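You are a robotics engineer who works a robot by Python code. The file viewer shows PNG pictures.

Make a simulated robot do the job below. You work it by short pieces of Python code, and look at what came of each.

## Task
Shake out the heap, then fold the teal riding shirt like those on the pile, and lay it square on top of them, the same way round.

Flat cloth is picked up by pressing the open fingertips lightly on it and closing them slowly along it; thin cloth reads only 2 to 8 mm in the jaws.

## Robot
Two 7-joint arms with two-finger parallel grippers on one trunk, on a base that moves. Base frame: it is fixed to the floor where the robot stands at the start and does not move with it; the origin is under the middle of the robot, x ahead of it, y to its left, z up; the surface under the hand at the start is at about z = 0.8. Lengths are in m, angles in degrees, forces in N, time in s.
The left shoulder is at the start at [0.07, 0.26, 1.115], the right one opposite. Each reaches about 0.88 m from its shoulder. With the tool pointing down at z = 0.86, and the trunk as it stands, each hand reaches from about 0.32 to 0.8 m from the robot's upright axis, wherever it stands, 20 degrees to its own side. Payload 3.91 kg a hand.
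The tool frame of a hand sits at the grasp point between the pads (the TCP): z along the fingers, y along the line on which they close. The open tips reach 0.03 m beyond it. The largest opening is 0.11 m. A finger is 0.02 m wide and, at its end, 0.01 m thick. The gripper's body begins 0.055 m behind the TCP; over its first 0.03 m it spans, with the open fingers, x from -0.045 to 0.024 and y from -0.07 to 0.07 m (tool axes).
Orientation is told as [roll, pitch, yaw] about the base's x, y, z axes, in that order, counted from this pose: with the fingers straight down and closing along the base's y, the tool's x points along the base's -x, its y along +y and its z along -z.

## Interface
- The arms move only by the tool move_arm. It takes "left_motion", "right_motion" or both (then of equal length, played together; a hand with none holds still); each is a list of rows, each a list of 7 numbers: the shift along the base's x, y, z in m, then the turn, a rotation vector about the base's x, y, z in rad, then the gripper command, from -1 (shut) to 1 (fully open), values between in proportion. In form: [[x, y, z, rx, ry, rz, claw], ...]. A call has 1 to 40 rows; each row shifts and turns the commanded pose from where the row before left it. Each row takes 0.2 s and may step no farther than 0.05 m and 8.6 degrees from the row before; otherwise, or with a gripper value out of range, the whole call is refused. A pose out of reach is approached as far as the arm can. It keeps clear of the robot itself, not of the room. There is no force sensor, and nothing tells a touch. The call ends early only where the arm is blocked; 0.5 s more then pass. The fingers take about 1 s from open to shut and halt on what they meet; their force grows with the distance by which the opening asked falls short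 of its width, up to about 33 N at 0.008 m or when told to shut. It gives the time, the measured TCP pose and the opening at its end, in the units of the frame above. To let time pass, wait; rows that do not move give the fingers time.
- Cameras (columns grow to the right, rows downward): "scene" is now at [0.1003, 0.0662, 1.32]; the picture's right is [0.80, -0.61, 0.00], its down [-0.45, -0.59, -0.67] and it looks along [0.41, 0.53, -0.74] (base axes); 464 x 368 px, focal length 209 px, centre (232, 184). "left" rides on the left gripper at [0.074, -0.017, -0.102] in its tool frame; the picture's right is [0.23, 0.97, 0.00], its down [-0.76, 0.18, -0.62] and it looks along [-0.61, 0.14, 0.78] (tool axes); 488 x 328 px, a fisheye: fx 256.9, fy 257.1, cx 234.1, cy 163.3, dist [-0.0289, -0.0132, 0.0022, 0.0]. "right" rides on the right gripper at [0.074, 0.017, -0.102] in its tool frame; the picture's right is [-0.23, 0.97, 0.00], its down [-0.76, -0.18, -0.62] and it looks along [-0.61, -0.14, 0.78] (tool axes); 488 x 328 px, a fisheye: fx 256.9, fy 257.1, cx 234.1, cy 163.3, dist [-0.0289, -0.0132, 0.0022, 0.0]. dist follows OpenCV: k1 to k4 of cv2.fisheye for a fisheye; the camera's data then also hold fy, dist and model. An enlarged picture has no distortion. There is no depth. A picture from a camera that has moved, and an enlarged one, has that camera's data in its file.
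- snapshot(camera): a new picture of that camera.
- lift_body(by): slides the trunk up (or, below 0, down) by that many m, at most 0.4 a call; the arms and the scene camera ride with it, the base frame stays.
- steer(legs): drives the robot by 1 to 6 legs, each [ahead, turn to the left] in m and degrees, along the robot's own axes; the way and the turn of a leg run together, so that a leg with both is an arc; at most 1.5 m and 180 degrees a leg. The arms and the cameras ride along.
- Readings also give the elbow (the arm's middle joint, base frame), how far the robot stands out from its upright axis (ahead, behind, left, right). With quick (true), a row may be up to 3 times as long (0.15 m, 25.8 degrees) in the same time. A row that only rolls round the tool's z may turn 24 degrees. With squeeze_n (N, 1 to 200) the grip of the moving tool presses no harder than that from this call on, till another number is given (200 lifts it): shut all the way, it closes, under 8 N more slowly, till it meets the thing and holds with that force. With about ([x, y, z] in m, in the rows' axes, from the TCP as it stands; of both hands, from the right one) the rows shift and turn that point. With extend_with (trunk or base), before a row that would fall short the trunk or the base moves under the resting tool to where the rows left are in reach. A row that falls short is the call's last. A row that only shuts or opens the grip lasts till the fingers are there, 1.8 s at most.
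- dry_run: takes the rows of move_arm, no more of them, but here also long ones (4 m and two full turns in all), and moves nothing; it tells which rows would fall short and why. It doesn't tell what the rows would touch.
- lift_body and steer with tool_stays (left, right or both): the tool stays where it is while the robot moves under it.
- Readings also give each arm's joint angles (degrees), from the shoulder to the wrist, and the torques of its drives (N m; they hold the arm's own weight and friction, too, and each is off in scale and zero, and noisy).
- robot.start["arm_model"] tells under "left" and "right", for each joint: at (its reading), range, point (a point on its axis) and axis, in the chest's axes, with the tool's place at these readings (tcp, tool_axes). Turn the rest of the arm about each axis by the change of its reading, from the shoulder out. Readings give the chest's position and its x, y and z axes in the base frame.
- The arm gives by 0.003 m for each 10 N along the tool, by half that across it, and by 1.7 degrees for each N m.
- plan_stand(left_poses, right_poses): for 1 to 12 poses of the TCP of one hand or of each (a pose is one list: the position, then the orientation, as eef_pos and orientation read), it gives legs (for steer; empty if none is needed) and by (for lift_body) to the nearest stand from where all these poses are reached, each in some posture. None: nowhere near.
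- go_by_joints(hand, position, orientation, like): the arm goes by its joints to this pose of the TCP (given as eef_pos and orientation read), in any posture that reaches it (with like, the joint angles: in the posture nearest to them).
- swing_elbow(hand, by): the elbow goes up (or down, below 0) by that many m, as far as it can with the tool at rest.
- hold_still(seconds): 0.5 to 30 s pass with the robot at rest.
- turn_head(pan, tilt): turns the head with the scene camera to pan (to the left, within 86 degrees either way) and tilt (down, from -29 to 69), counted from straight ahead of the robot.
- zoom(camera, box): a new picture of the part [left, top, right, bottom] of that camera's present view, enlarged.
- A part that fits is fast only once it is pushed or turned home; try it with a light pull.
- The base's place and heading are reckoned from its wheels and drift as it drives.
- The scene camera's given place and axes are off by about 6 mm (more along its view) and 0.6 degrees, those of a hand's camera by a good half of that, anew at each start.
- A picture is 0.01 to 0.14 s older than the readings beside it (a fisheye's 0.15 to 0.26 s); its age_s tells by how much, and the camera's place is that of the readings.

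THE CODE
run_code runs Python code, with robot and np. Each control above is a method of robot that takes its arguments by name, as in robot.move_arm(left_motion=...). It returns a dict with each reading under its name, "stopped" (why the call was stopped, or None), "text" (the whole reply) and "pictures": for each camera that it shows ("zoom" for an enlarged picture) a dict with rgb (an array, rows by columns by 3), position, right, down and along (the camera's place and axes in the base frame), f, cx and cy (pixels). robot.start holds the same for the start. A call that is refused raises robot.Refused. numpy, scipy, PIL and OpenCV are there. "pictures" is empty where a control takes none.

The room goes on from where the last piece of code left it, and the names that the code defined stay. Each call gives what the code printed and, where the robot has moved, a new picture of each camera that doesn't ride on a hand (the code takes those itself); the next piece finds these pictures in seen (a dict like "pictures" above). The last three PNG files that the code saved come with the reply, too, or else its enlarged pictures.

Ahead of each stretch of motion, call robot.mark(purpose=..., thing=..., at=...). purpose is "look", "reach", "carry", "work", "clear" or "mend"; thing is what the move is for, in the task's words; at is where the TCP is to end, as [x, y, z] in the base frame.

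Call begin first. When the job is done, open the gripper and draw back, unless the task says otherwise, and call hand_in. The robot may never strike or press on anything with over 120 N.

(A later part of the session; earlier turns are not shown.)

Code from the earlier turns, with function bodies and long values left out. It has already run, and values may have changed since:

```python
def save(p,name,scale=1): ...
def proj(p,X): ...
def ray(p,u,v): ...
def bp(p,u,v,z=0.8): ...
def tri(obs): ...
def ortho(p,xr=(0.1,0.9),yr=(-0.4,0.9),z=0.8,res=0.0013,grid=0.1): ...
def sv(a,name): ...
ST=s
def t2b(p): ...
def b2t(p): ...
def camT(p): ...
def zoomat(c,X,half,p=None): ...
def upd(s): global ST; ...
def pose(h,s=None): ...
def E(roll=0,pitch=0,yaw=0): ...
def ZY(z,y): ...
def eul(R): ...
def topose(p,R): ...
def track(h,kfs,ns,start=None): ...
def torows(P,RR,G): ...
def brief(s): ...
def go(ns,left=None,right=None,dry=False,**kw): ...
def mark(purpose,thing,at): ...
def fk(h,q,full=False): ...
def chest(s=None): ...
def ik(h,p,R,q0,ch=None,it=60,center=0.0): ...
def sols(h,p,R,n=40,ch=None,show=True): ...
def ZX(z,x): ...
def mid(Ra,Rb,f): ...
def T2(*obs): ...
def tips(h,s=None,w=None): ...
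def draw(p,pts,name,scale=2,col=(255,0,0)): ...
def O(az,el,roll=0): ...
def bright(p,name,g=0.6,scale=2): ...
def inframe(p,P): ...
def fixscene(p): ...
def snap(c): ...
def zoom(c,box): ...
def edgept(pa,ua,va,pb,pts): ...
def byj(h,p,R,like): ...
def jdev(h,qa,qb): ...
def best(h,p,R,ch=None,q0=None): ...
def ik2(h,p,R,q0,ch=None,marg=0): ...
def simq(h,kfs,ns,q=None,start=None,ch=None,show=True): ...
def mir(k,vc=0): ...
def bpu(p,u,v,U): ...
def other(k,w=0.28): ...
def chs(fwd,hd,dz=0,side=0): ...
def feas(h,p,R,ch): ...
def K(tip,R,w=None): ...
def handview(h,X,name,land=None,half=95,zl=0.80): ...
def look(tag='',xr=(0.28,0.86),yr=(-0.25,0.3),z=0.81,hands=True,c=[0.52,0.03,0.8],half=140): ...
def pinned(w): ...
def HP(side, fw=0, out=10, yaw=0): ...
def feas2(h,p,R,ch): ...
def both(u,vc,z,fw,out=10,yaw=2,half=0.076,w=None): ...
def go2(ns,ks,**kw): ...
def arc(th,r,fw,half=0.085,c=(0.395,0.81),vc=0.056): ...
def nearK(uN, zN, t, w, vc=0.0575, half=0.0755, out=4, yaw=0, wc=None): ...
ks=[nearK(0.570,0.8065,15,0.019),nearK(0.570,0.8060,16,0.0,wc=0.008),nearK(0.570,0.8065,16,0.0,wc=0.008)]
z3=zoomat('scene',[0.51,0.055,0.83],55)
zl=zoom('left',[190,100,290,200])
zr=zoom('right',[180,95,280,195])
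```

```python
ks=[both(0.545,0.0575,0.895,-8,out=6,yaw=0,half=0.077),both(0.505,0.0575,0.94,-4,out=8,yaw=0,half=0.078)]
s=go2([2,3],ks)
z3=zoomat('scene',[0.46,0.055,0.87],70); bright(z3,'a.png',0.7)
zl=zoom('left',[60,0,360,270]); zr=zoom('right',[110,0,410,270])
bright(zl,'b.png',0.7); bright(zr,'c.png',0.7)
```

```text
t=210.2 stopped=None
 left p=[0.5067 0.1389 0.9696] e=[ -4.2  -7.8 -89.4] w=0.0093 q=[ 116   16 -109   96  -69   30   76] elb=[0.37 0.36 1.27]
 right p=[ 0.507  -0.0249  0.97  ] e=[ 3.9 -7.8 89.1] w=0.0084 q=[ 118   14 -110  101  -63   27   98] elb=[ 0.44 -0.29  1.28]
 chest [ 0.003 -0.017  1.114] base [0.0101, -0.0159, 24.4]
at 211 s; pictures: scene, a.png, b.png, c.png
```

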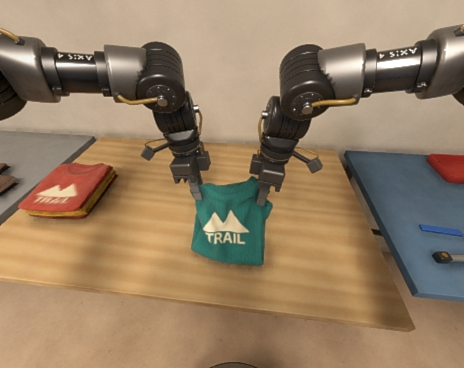

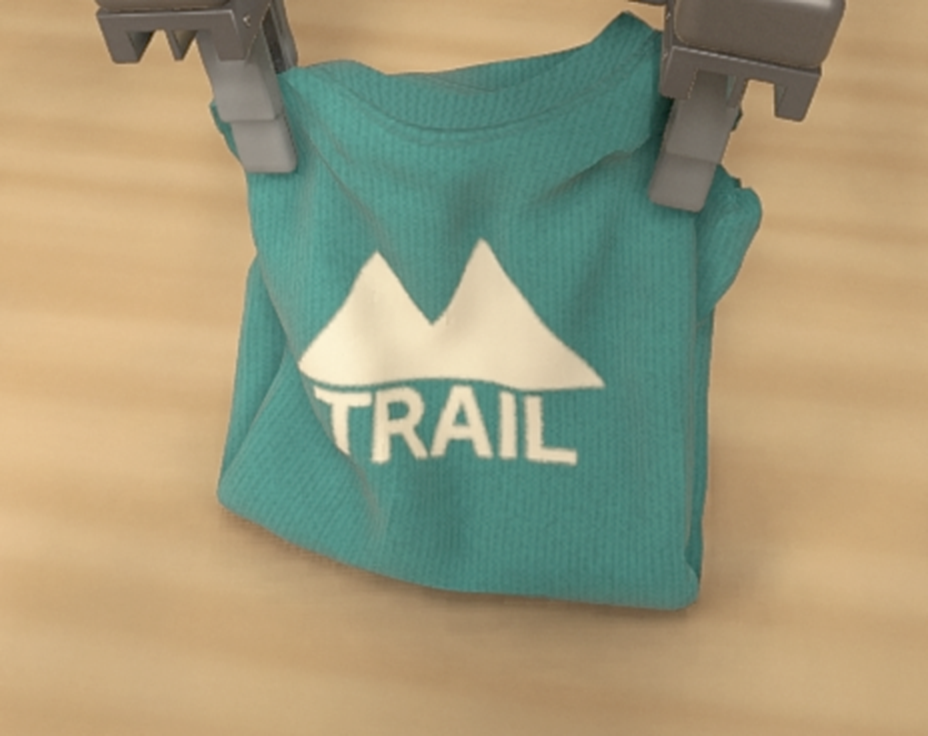

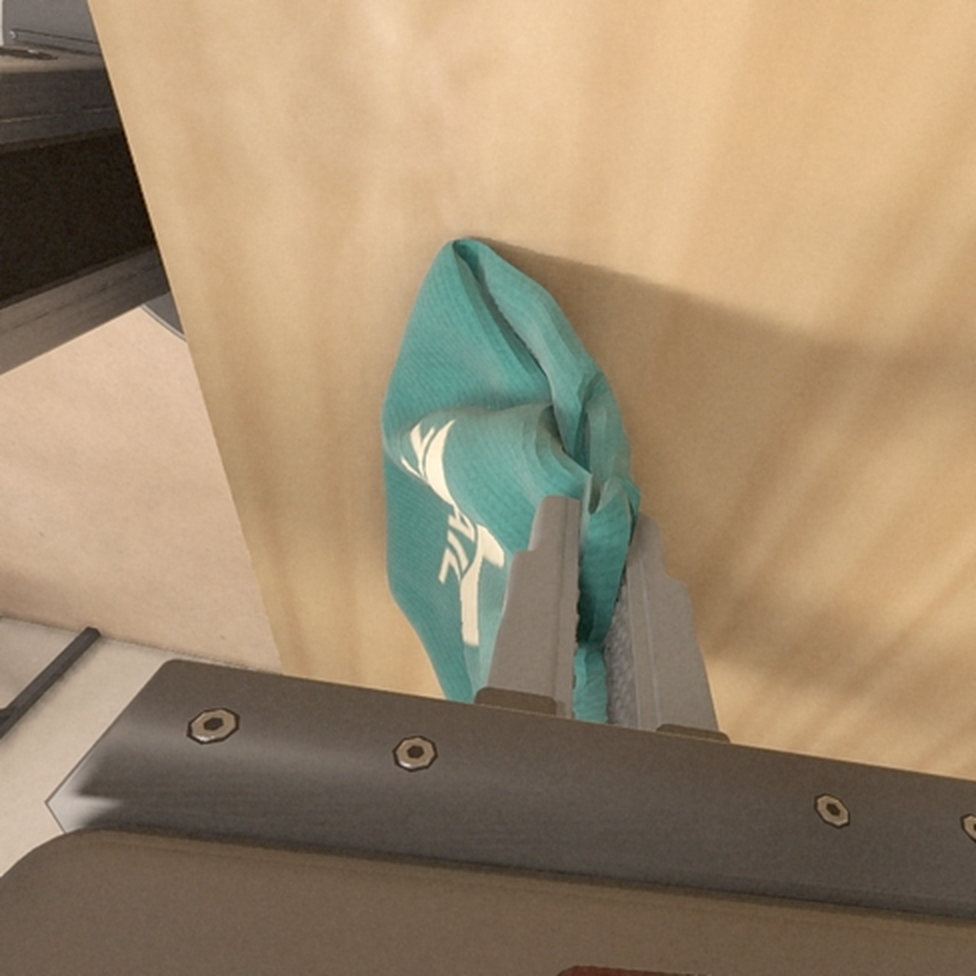

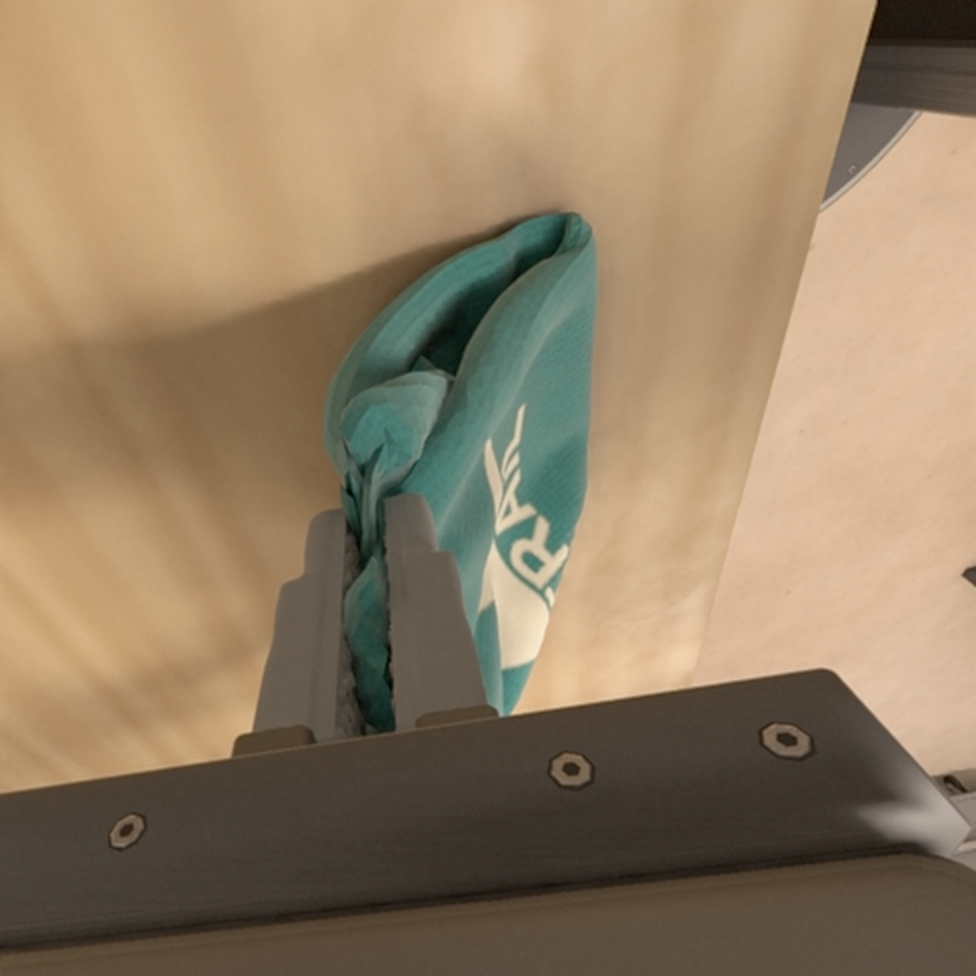

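```python
ks=[both(0.46,0.05,1.0,0,out=10,yaw=2,half=0.079),both(0.44,0.036,1.095,0,out=10,yaw=6.8,half=0.079)]
s=go2([3,4],ks,dry=True)
if 'every row' in s['text']:
    s=go2([3,4],ks)
    z3=zoomat('scene',[0.44,0.04,1.0],90); bright(z3,'a.png',0.7)
    Lp=snap('left');Rp=snap('right')
    bright(Lp,'b.png',0.7); bright(Rp,'c.png',0.7)
    print(s['text'][:1500])
```

```text
left rows 7 max step 0.031 max turn 1.7
right rows 7 max step 0.030 max turn 1.7
every row is in reach
t=215.3 stopped=None
 left p=[0.4298 0.1194 1.1243] e=[  0.4 -10.1 -83.1] w=0.0093 q=[134  20 -99 108 -70  41  96] elb=[0.29 0.38 1.37]
 right p=[ 0.4496 -0.0474  1.1245] e=[ -0.1 -10.2  96.7] w=0.0081 q=[ 136   20 -101  108  -68   42   96] elb=[ 0.37 -0.33  1.37]
 chest [ 0.003 -0.017  1.114] base [0.0101, -0.0159, 24.4]
time: 215.3
left_eef_pos: [0.3736, 0.2438, 1.1243]
left_orientation: [0.4, -10.1, -65.5]
left_grip_width: 0.0093
left_joint angles: [134.2, 20.2, -98.8, 108.0, -70.5, 40.8, 95.8]
left_joint torques: [18.45, 0.56, 7.24, -6.71, 0.18, -0.05, -0.04]
left_elbow: [0.164, 0.452, 1.366]
right_eef_pos: [0.4429, 0.0908, 1.1245]
right_orientation: [-0.1, -10.2, 114.3]
right_grip_width: 0.0081
right_joint angles: [135.6, 19.7, -101.2, 107.8, -67.7, 41.8, 96.3]
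right_joint torques: [17.97, 0.26, 5.35, -5.65, 0.34, -0.14, 0.01]
right_elbow: [0.457, -0.206, 1.372]
left joints allow a turn about the tool's z of: [280.0, -70.0]
right joints allow a turn about the tool's z of: [70.0, -280.0]
trunk travel left (down, up): [-0.625, 0.315]
robot x, y, heading: [0.0101, -0.0159, 24.4]
stands out: [0.5, 0.28, 0.42, 0.42]
chest position: [0.0077, -0.0156, 1.1145]
chest axes: [[0.9109, 0.4125, -0.0002], [-0.4125, 0.9109, 0.0001], [0.0002, 0.0, 1.0]]
head pan, tilt: [0.1, 42.1]
at 216 s; pictures: scene, a.png, b.png, c.png
```

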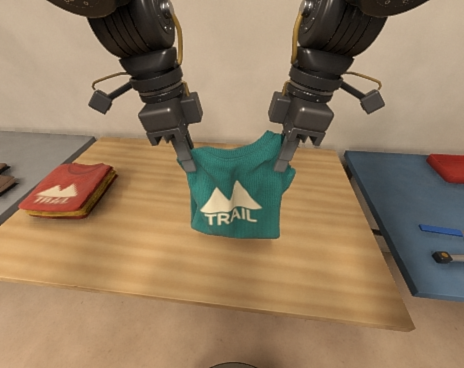

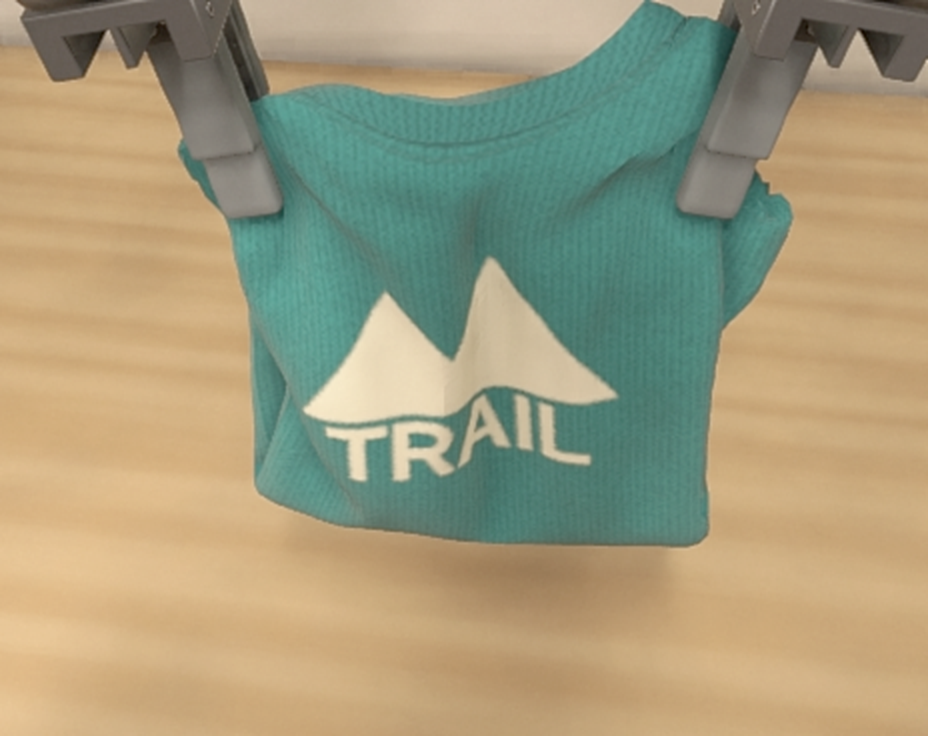

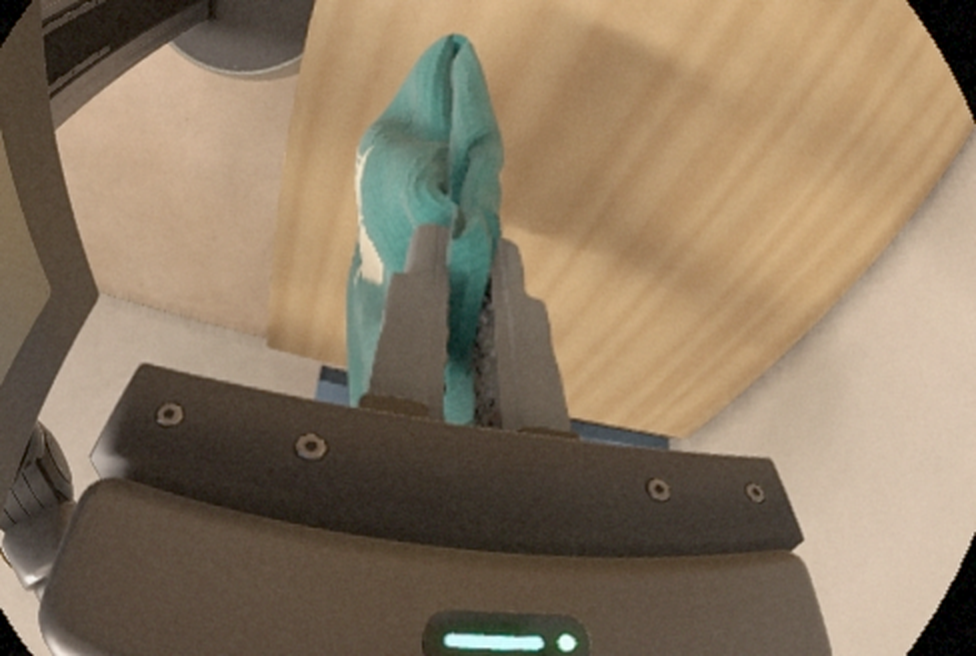

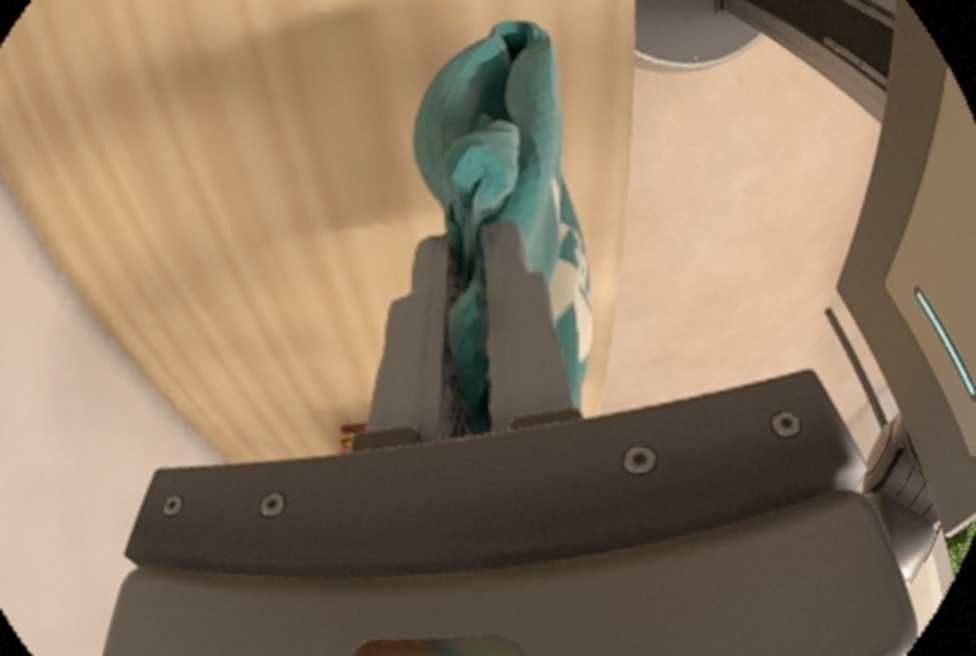

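```python
p0=robot.start['pictures']['scene']
save(p0,'a.png',2)
print(bp(Rp,830/2,310/2,0.0).round(2))
z=zoom('right',[300,100,488,300]); bright(z,'b.png',0.7)
z=zoom('scene',[0,130,140,241]); bright(z,'c.png',0.8)
```

```text
[-1.06  1.36  0.  ]
at 217 s; pictures: a.png, b.png, c.png
```

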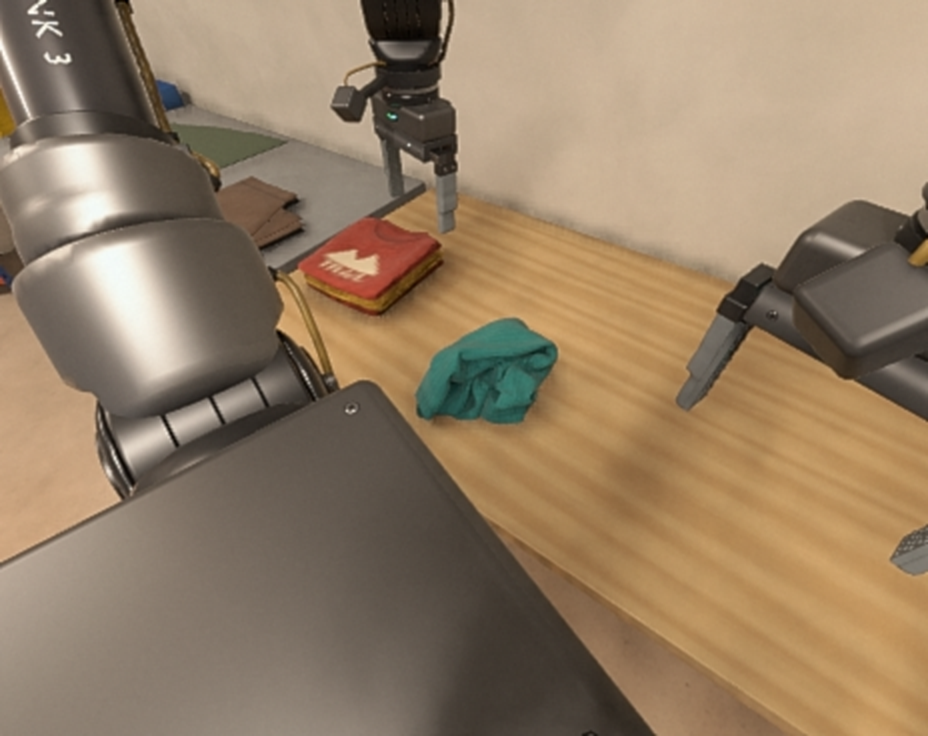

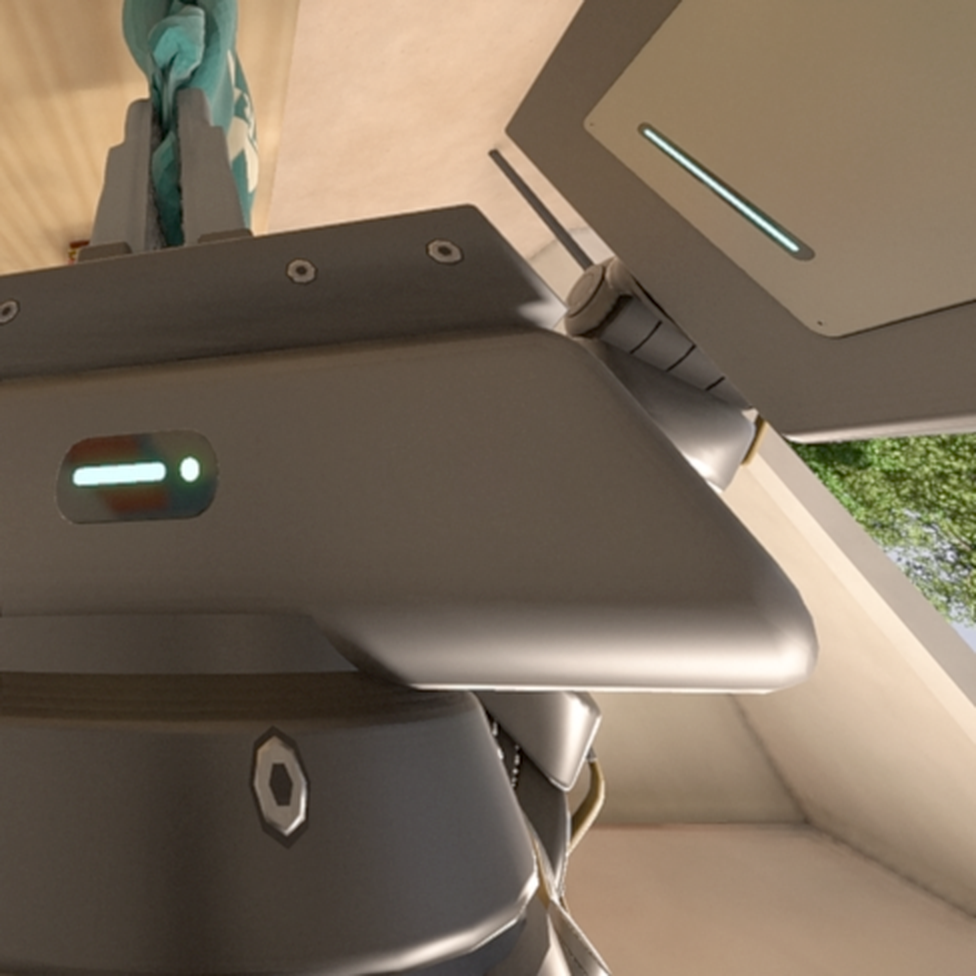

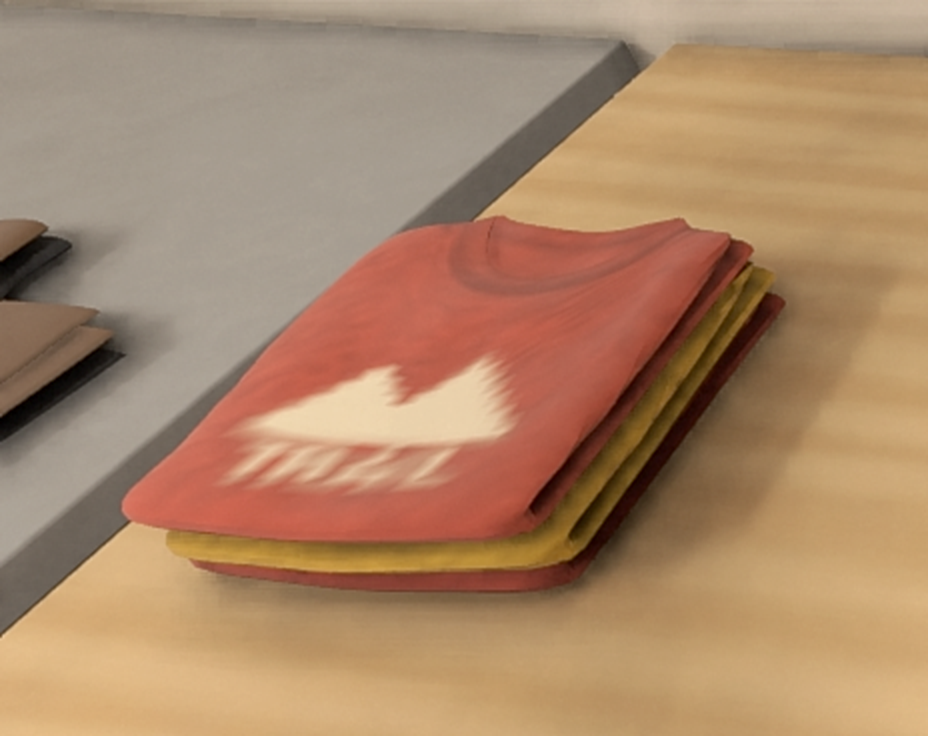

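```python
mark('carry','folded teal riding shirt to the pile',[0.49,0.60,1.125])
s=robot.steer(legs=[[0,78.8]]); upd(s); brief(s)
S=snap('scene'); save(S,'a.png',2)
Lp=snap('left'); bright(Lp,'b.png',0.7)
```

```text
t=221.2 stopped=None
 left p=[-0.0785  0.424   1.1241] e=[  0.4 -10.1  -0.1] w=0.0090 q=[134  20 -99 108 -71  41  96] elb=[-0.36  0.32  1.37]
 right p=[0.09   0.4228 1.1246] e=[-1.000e-01 -1.030e+01  1.797e+02] w=0.0081 q=[ 136   20 -101  108  -68   42   96] elb=[0.37 0.31 1.37]
 chest [ 0.003 -0.017  1.114] base [0.0109, -0.0166, 107.2]
at 222 s; pictures: scene, a.png, b.png
```

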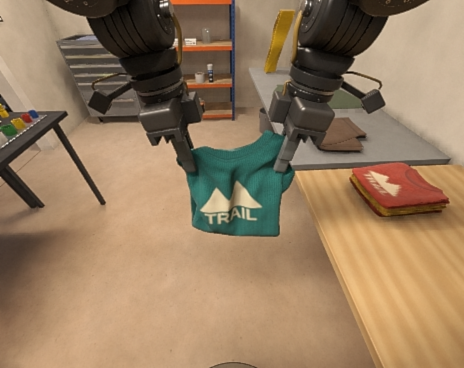

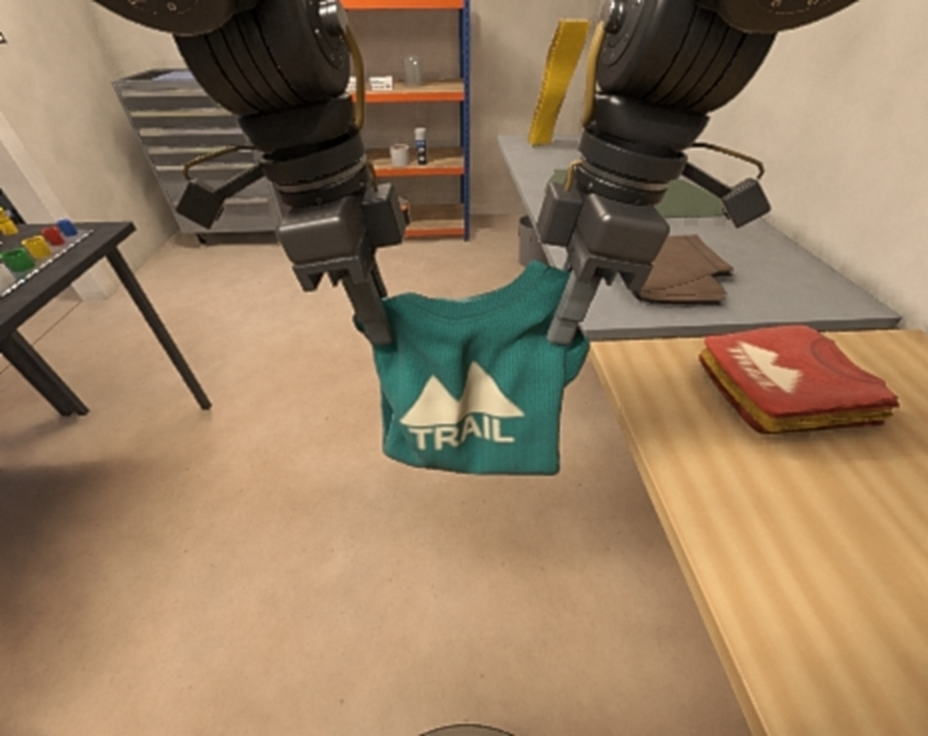

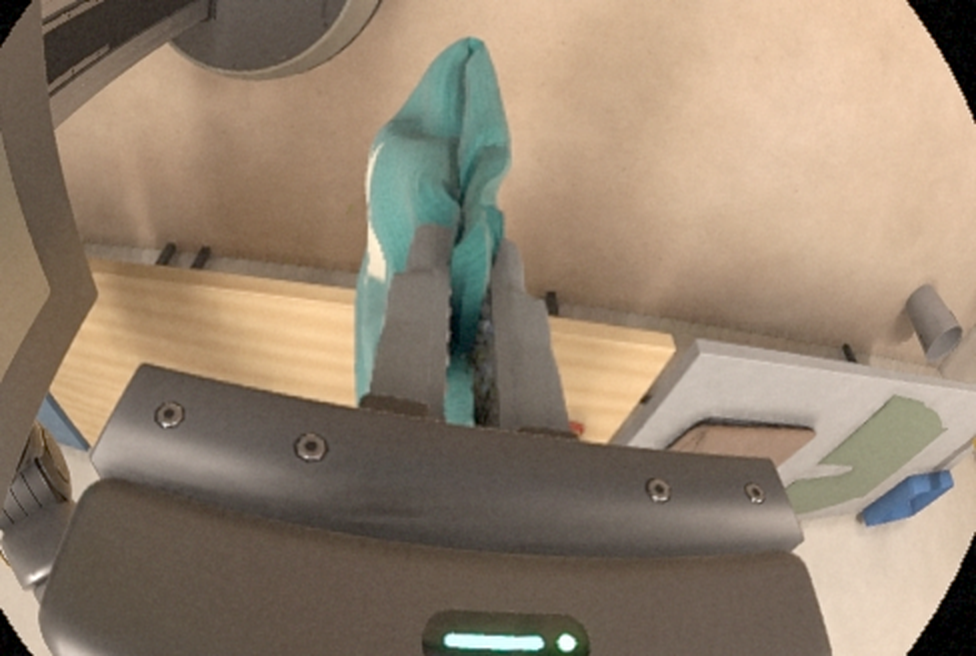

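```python
print('leg',bp(Lp,551/2,292/2,0.0).round(2), bp(Lp,170/2,245/2,0).round(2))
Zp=zoomat('scene',[0.6,0.606,0.83],62,S); bright(Zp,'a.png',0.8)
Zt=zoomat('scene',[0.5,0.45,0.8],150,S)
sv(ortho(Zt,xr=(0.2,0.9),yr=(0.0,0.95),z=0.8,res=0.001,grid=0.1),'b.png')
sv(ortho(Zp,xr=(0.42,0.8),yr=(0.42,0.8),z=0.852,res=0.0005,grid=0.05),'c.png')
```

```text
leg [0.93 0.9  0.  ] [ 1.02 -0.43  0.  ]
at 222 s; pictures: a.png, b.png, c.png
```

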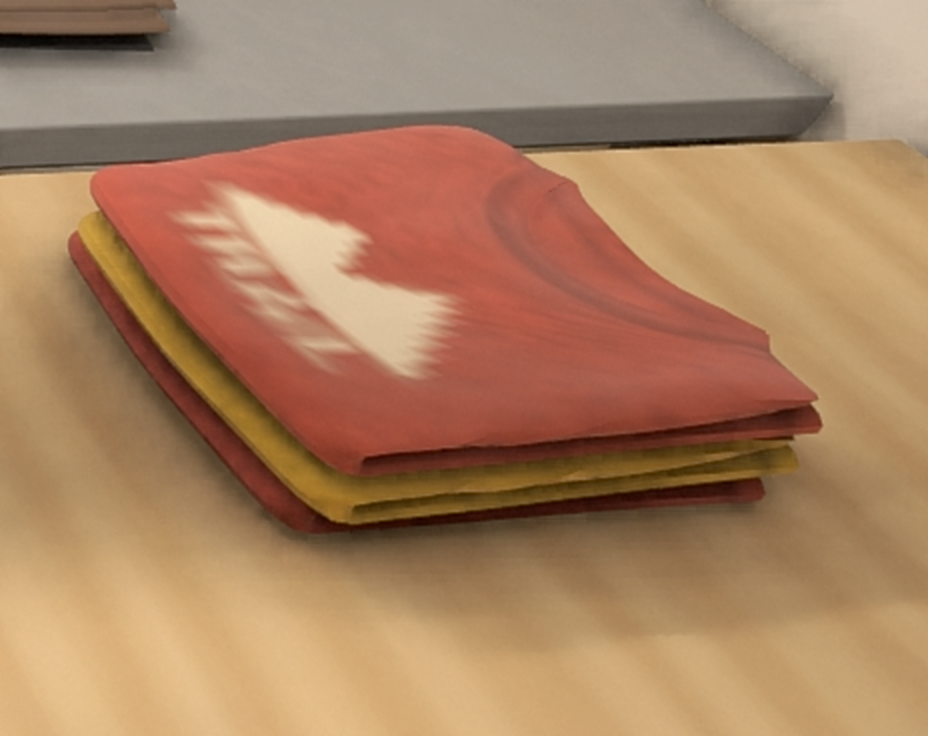

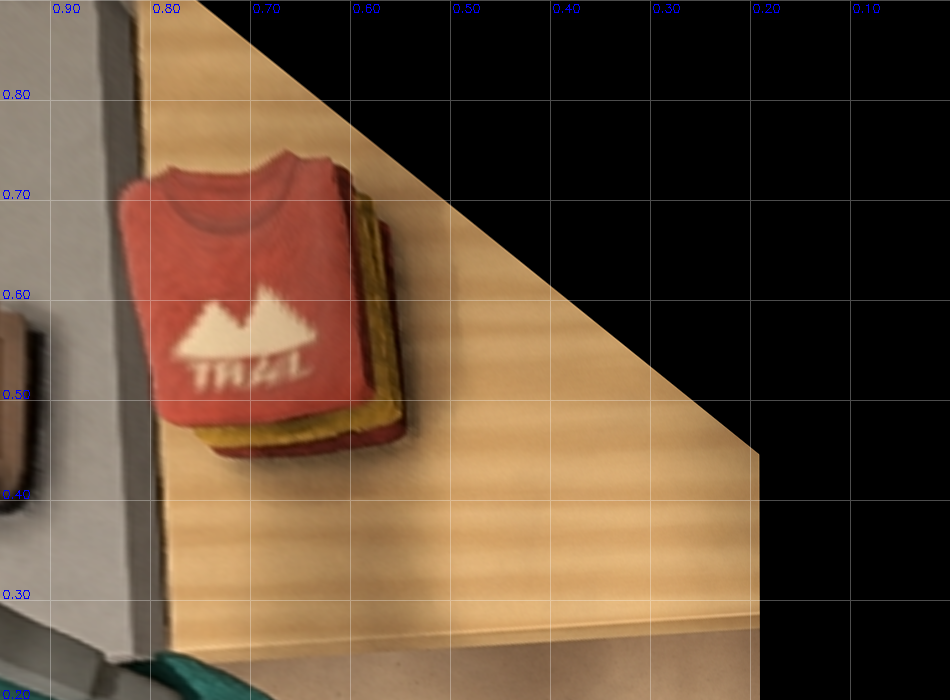

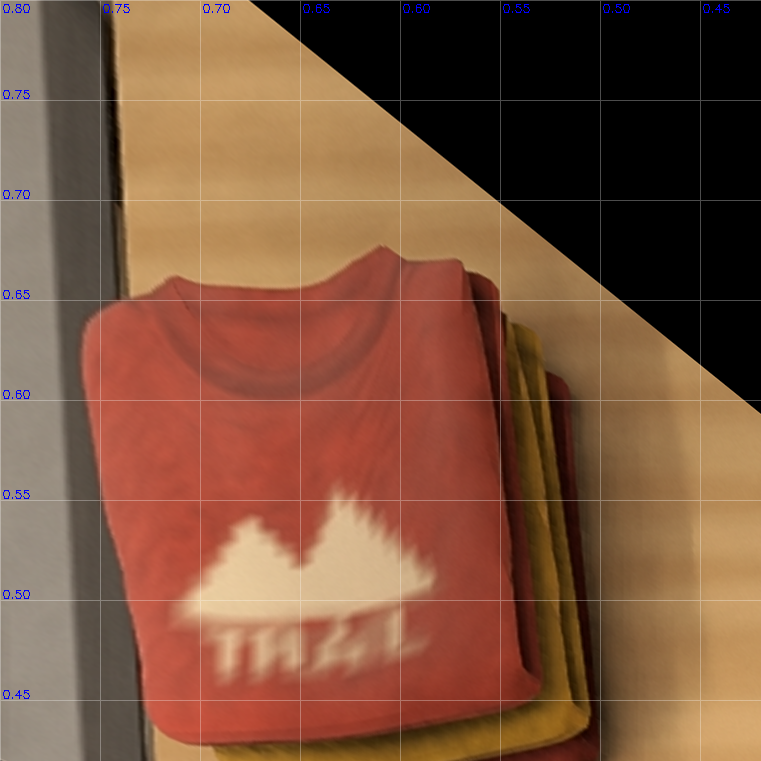

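```python
s=robot.steer(legs=[[0.58,-3],[0,-78]]); upd(s); brief(s); print(s['stopped'])
S=snap('scene'); save(S,'a.png',2)
Lp=snap('left'); Rp=snap('right'); bright(Lp,'b.png',0.7); bright(Rp,'c.png',0.7)
```

```text
t=228.4 stopped=None
 left p=[0.4468 0.71   1.124 ] e=[  0.4 -10.1 -82.8] w=0.0090 q=[134  20 -99 108 -71  41  96] elb=[0.31 0.97 1.37]
 right p=[0.4672 0.5428 1.1245] e=[  0.  -10.3  97.1] w=0.0078 q=[ 136   20 -101  108  -68   42   96] elb=[0.39 0.25 1.37]
 chest [0.02  0.572 1.114] base [-0.1546, 0.5546, 24.5]
None
at 229 s; pictures: scene, a.png, b.png, c.png
```

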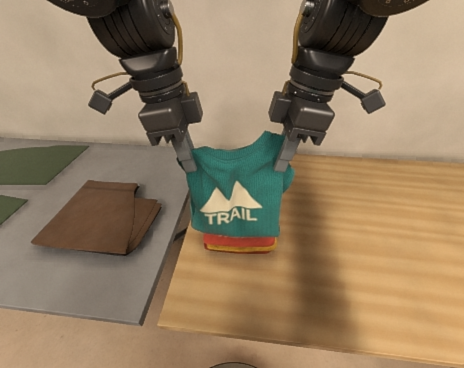

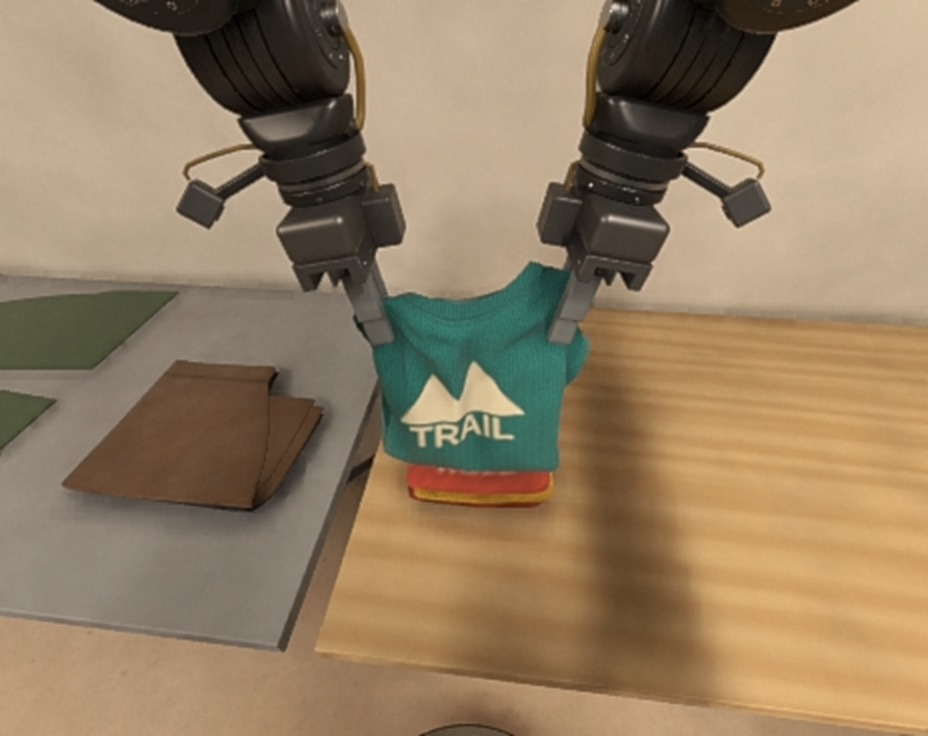

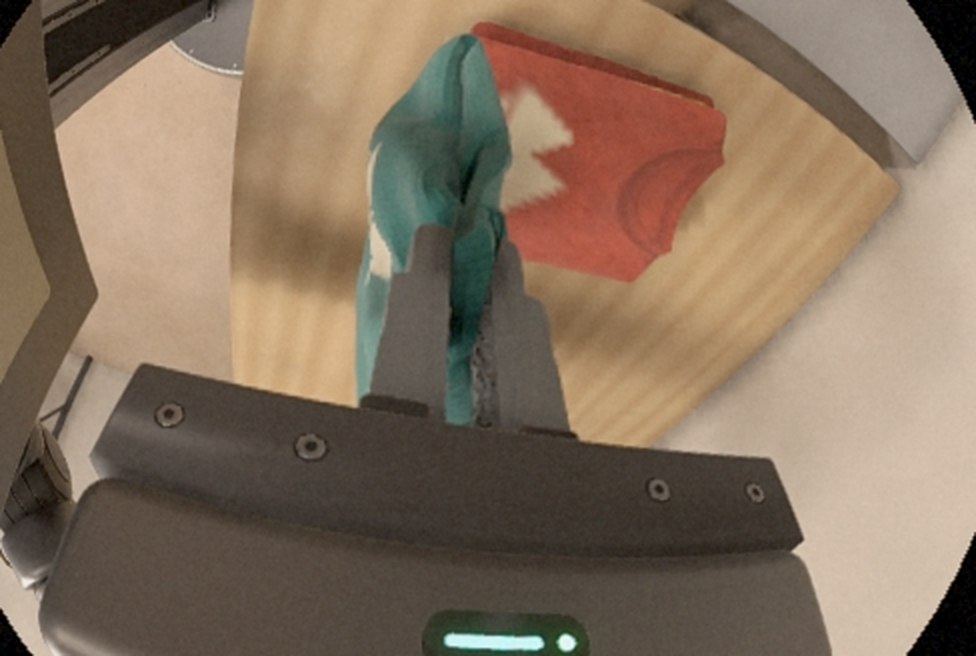

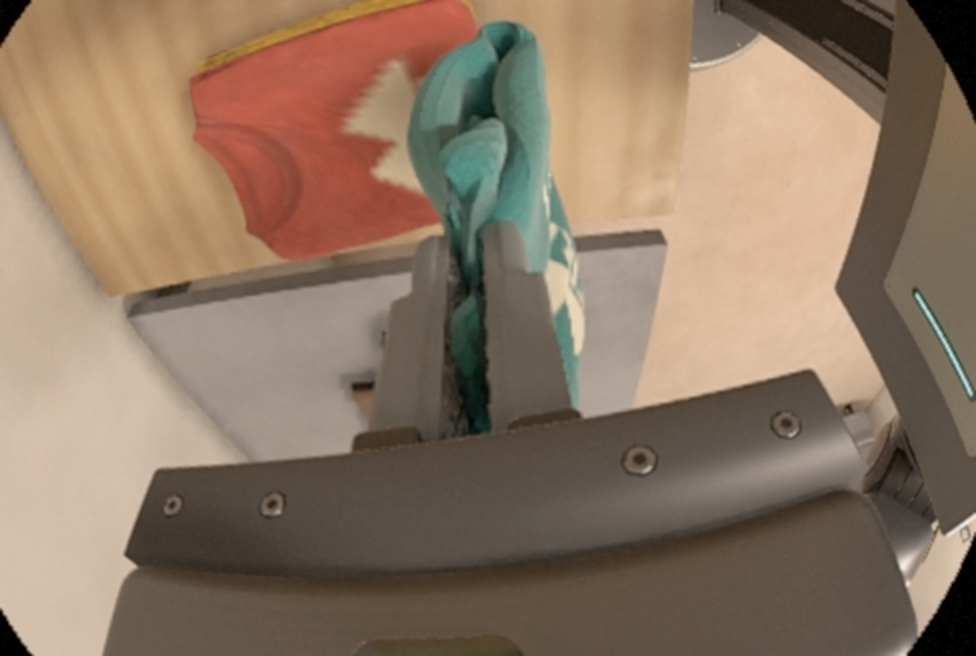

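```python
zl=zoom('left',[215,0,375,160]); zr=zoom('right',[85,0,245,160]); z3=zoomat('scene',[0.47,0.63,0.88],55)
bright(zl,'a.png',0.8); bright(zr,'b.png',0.8); bright(z3,'c.png',0.8)
```

```text
at 229 s; pictures: a.png, b.png, c.png
```

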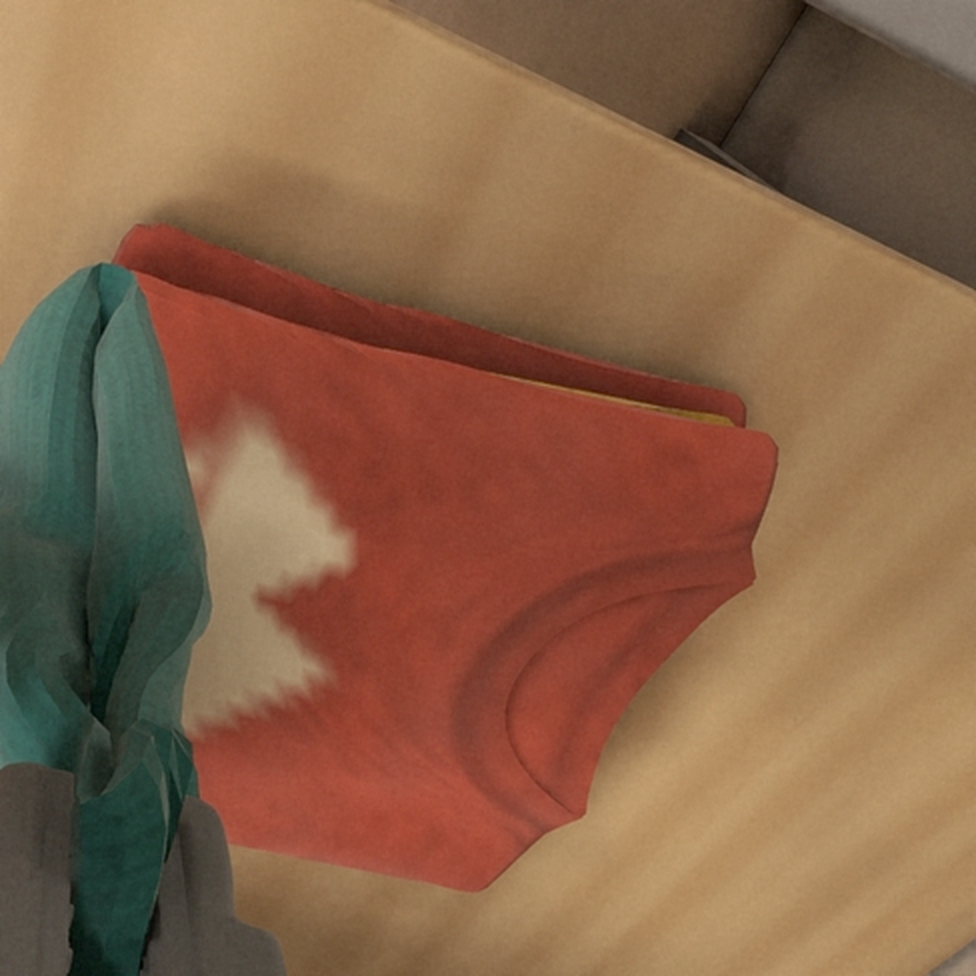

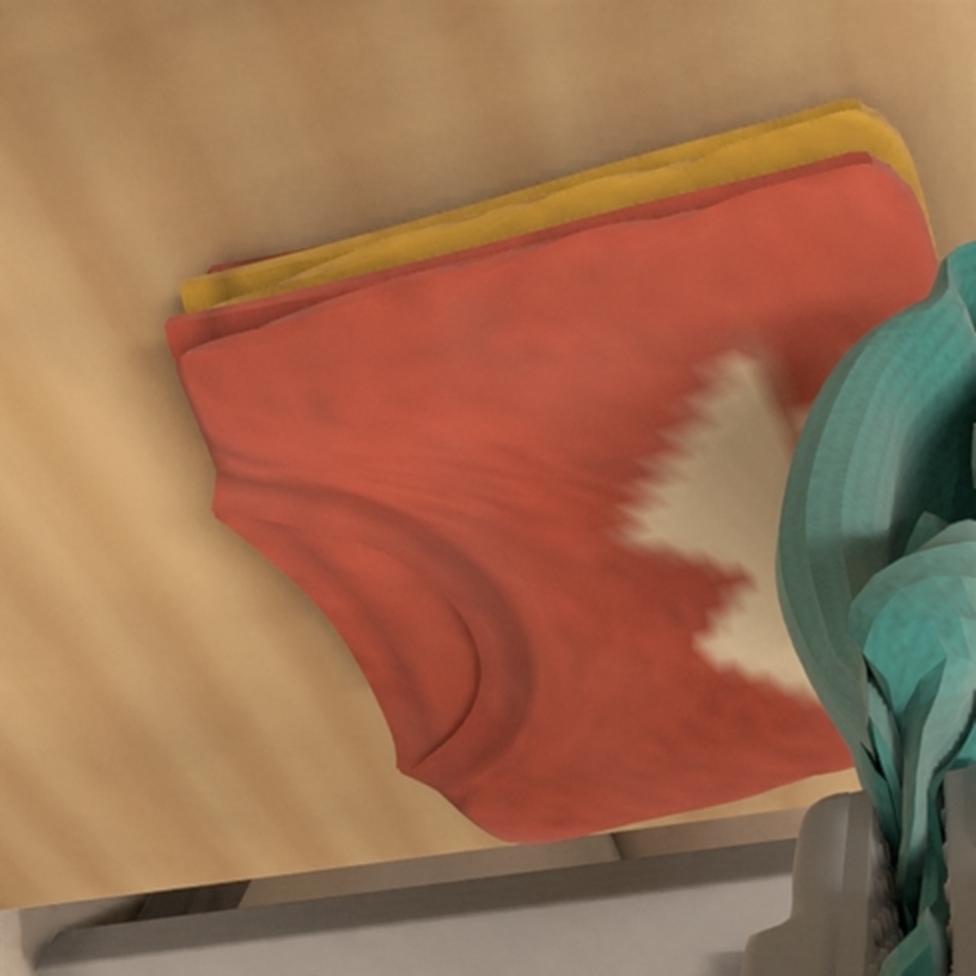

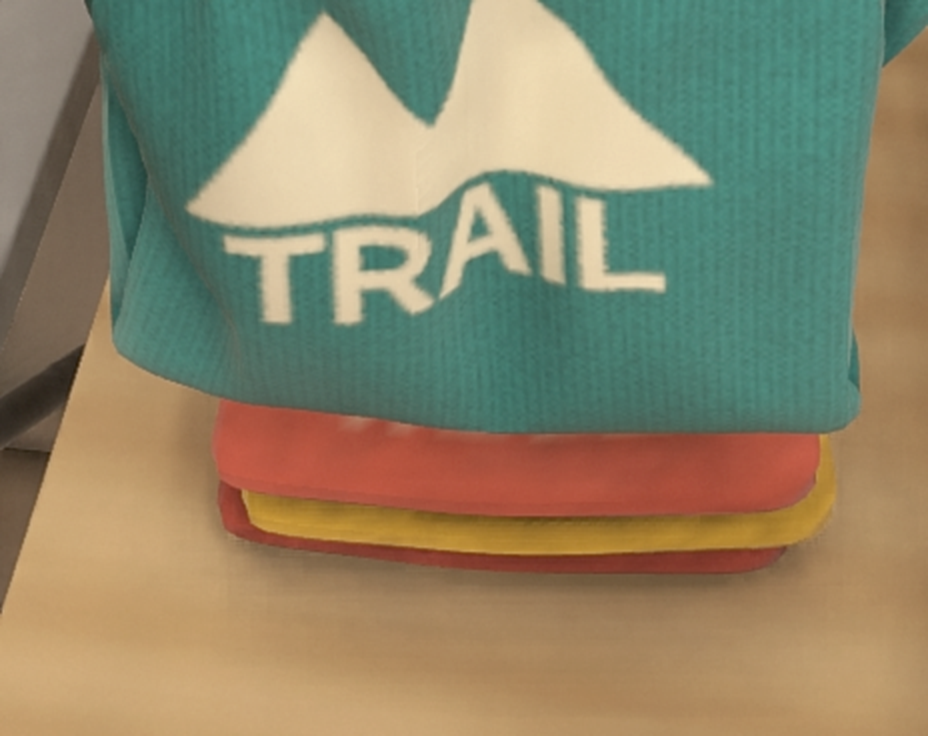

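```python
print('collar L'); cL=T2((zl,755,578),(zr,398,768))
print('collar R'); cR=T2((zl,584,815),(zr,214,514))
print('sh R'); sR=T2((zl,484,890),(zr,181,358))
print('sh L'); sL=T2((zl,776,445),(zr,505,841))
print('peak R'); T2((zl,333,673),(zr,620,533))
print('peak L'); T2((zl,357,548),(zr,695,645))
print('near R'); nR=T2((zr,893,170),(z3,808,495))
print('near L'); nL=T2((zl,122,270),(z3,218,468))
print('fold L'); fL=T2((zl,105,265),(z3,117,345))
zr2=zoom('right',[200,0,300,100]); bright(zr2,'a.png',0.8)
for z_ in (0.85,):
    print('left edge',[bp(zl,x/2,y/2,z_).round(3) for x,y in ((135,272),(300,325),(500,375),(770,436))])
    print('right edge',[bp(zr,x/2,y/2,z_).round(3) for x,y in ((865,153),(600,210),(400,265),(168,321))])
print('near edge',[bp(z3,x/2,y/2,0.842).round(3) for x,y in ((235,487),(400,510),(600,517),(790,507))])
print('bottom shirt L',[bp(zl,x/2,y/2,0.805).round(3) for x,y in ((140,225),(740,395))])
print('yellow R',[bp(zr,x/2,y/2,0.822).round(3) for x,y in ((860,101),(182,283))])
```

```text
collar L
[0.6729 0.6934 0.8551] [array([1.1, 0.5]), array([ 0.8, -0.5])]
collar R
[0.6848 0.5901 0.8561] [array([1.2, 0.6]), array([ 1.4, -0.7])]
sh R
[0.6664 0.5449 0.8616] [array([-0.2, -0.2]), array([-0.5,  0.2])]
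sh L
[0.6434 0.7305 0.8605] [array([1.2, 0.5]), array([ 0.7, -0.4])]
peak R
[0.5593 0.6116 0.857 ] [array([0.3, 0.1]), array([ 0.2, -0.1])]
peak L
[0.545  0.6553 0.8557] [array([1.1, 0.4]), array([ 0.9, -0.4])]
near R
[0.4591 0.5259 0.8518] [array([-0.1,  0.4]), array([0.3, 0.2])]
near L
[0.4428 0.704  0.8578] [array([-0.7, -2.2]), array([ 1.4, -1.1])]
fold L
[0.4337 0.7229 0.9292] [array([-0.8, -2.6]), array([ 1.5, -1.1])]
left edge [array([0.448, 0.702, 0.85 ]), array([0.497, 0.706, 0.85 ]), array([0.559, 0.715, 0.85 ]), array([0.646, 0.73 , 0.85 ])]
right edge [array([0.466, 0.522, 0.85 ]), array([0.54 , 0.526, 0.85 ]), array([0.599, 0.532, 0.85 ]), array([0.671, 0.538, 0.85 ])]
near edge [array([0.446, 0.702, 0.842]), array([0.444, 0.649, 0.842]), array([0.45 , 0.588, 0.842]), array([0.461, 0.53 , 0.842])]
bottom shirt L [array([0.448, 0.702, 0.805]), array([0.655, 0.728, 0.805])]
yellow R [array([0.466, 0.515, 0.822]), array([0.677, 0.536, 0.822])]
at 229 s; pictures: a.png
```

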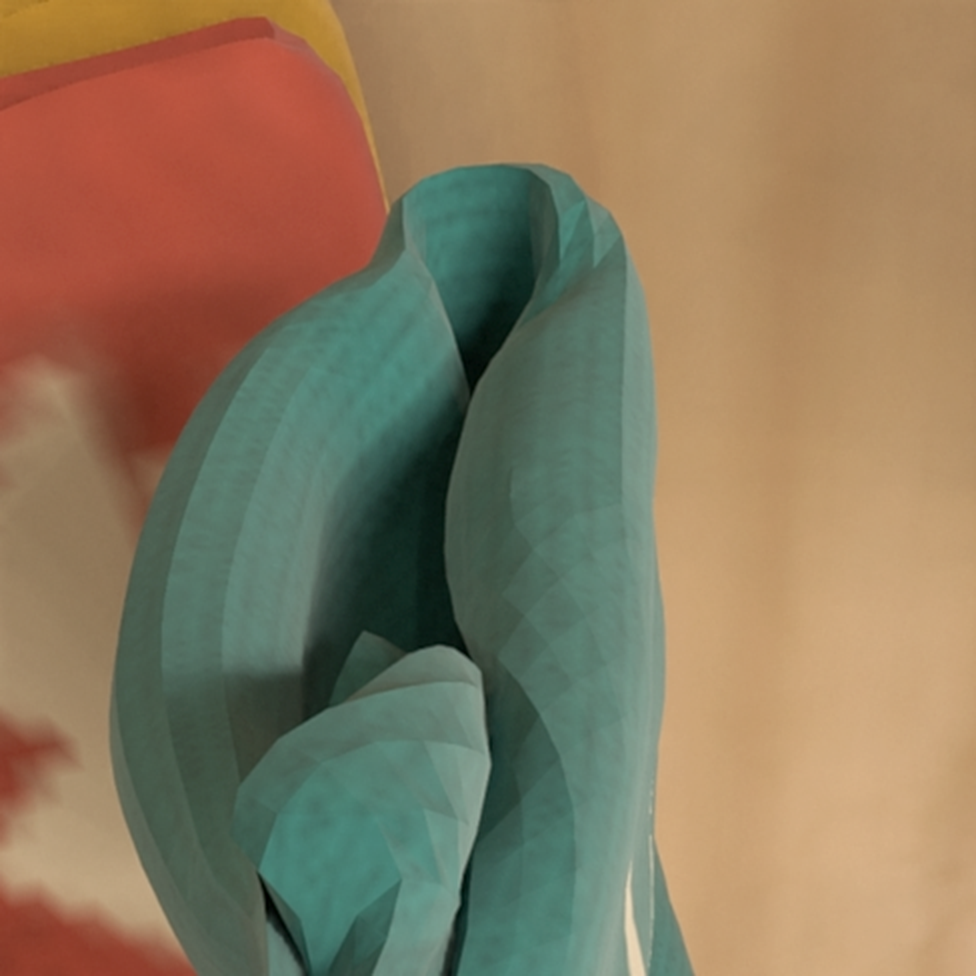

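```python
print('fold R'); fR=T2((zr2,545,168),(z3,857,420))
PSI=6.3; e1=np.array([np.cos(np.radians(PSI)),np.sin(np.radians(PSI)),0]); e2=np.array([-e1[1],e1[0],0]); P0=np.array([0.446,0.614,0])
def pl(X): X=np.asarray(X); return np.array([(X-P0)@e1,(X-P0)@e2,X[2]]).round(4)
def lp(s_,l,z): return P0+s_*e1+l*e2+np.array([0,0,z])
for n,X in dict(cL=cL,cR=cR,sL=sL,sR=sR,nL=nL,nR=nR,fL=fL,fR=fR,tl=tips('left').mean(0),tr=tips('right').mean(0)).items(): print(n,pl(X))
def PB(s_,l,z,fw,out=8,half=0.078,w=None,dy=0):
    X=lp(s_,l,z); return both(X[0],X[1],z,fw,out=out,yaw=PSI+dy,half=half,w=w)
ks=[PB(0.028,0.0,1.05,-18),PB(0.07,0,1.012,-18),PB(0.11,0,0.982,-18),PB(0.145,0,0.94,-18),PB(0.165,0,0.90,-18),PB(0.172,0,0.872,-18)]
s=go2([4,2,2,2,2,2],ks,dry=True)
s=go2([4,4,4],[PB(0.1,0,1.0,-18),PB(0.172,0,0.872,-25),PB(0.21,0,0.865,-25)],dry=True)
```

```text
fold R
[0.431  0.524  0.9339] [array([ 0.1, -0.4]), array([-0.1, -0.1])]
cL [0.2343 0.054  0.8551]
cR [ 0.2347 -0.05    0.8561]
sL [0.209  0.0942 0.8605]
sR [ 0.2115 -0.0929  0.8616]
nL [0.0067 0.0898 0.8578]
nR [ 0.0033 -0.089   0.8518]
fL [-3.000e-04  1.096e-01  9.292e-01]
fR [-0.0248 -0.0878  0.9339]
tl [0.0116 0.0901 1.0945]
tr [ 0.0132 -0.0677  1.095 ]
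left rows 14 max step 0.030 max turn 4.6
right rows 14 max step 0.031 max turn 4.5
every row is in reach
left rows 12 max step 0.047 max turn 4.6
right rows 12 max step 0.047 max turn 4.5
left hand would fall short: row 8, 9, 10, 11, 12 (row 8: joint 3 at its end (1 is at the shoulder); short by 0.019 m and 1.0 degrees; another posture of the arm reaches the last pose; with extend_with the robot looks for a place from which the rows are in reach)
right hand would fall short: row 8, 9, 10, 11, 12 (row 8: joint 3 at its end (1 is at the shoulder); short by 0.012 m and 1.0 degrees; another posture of the arm reaches the last pose; with extend_with the robot looks for a place from which the rows are in reach)
at 229 s; pictures: scene
```

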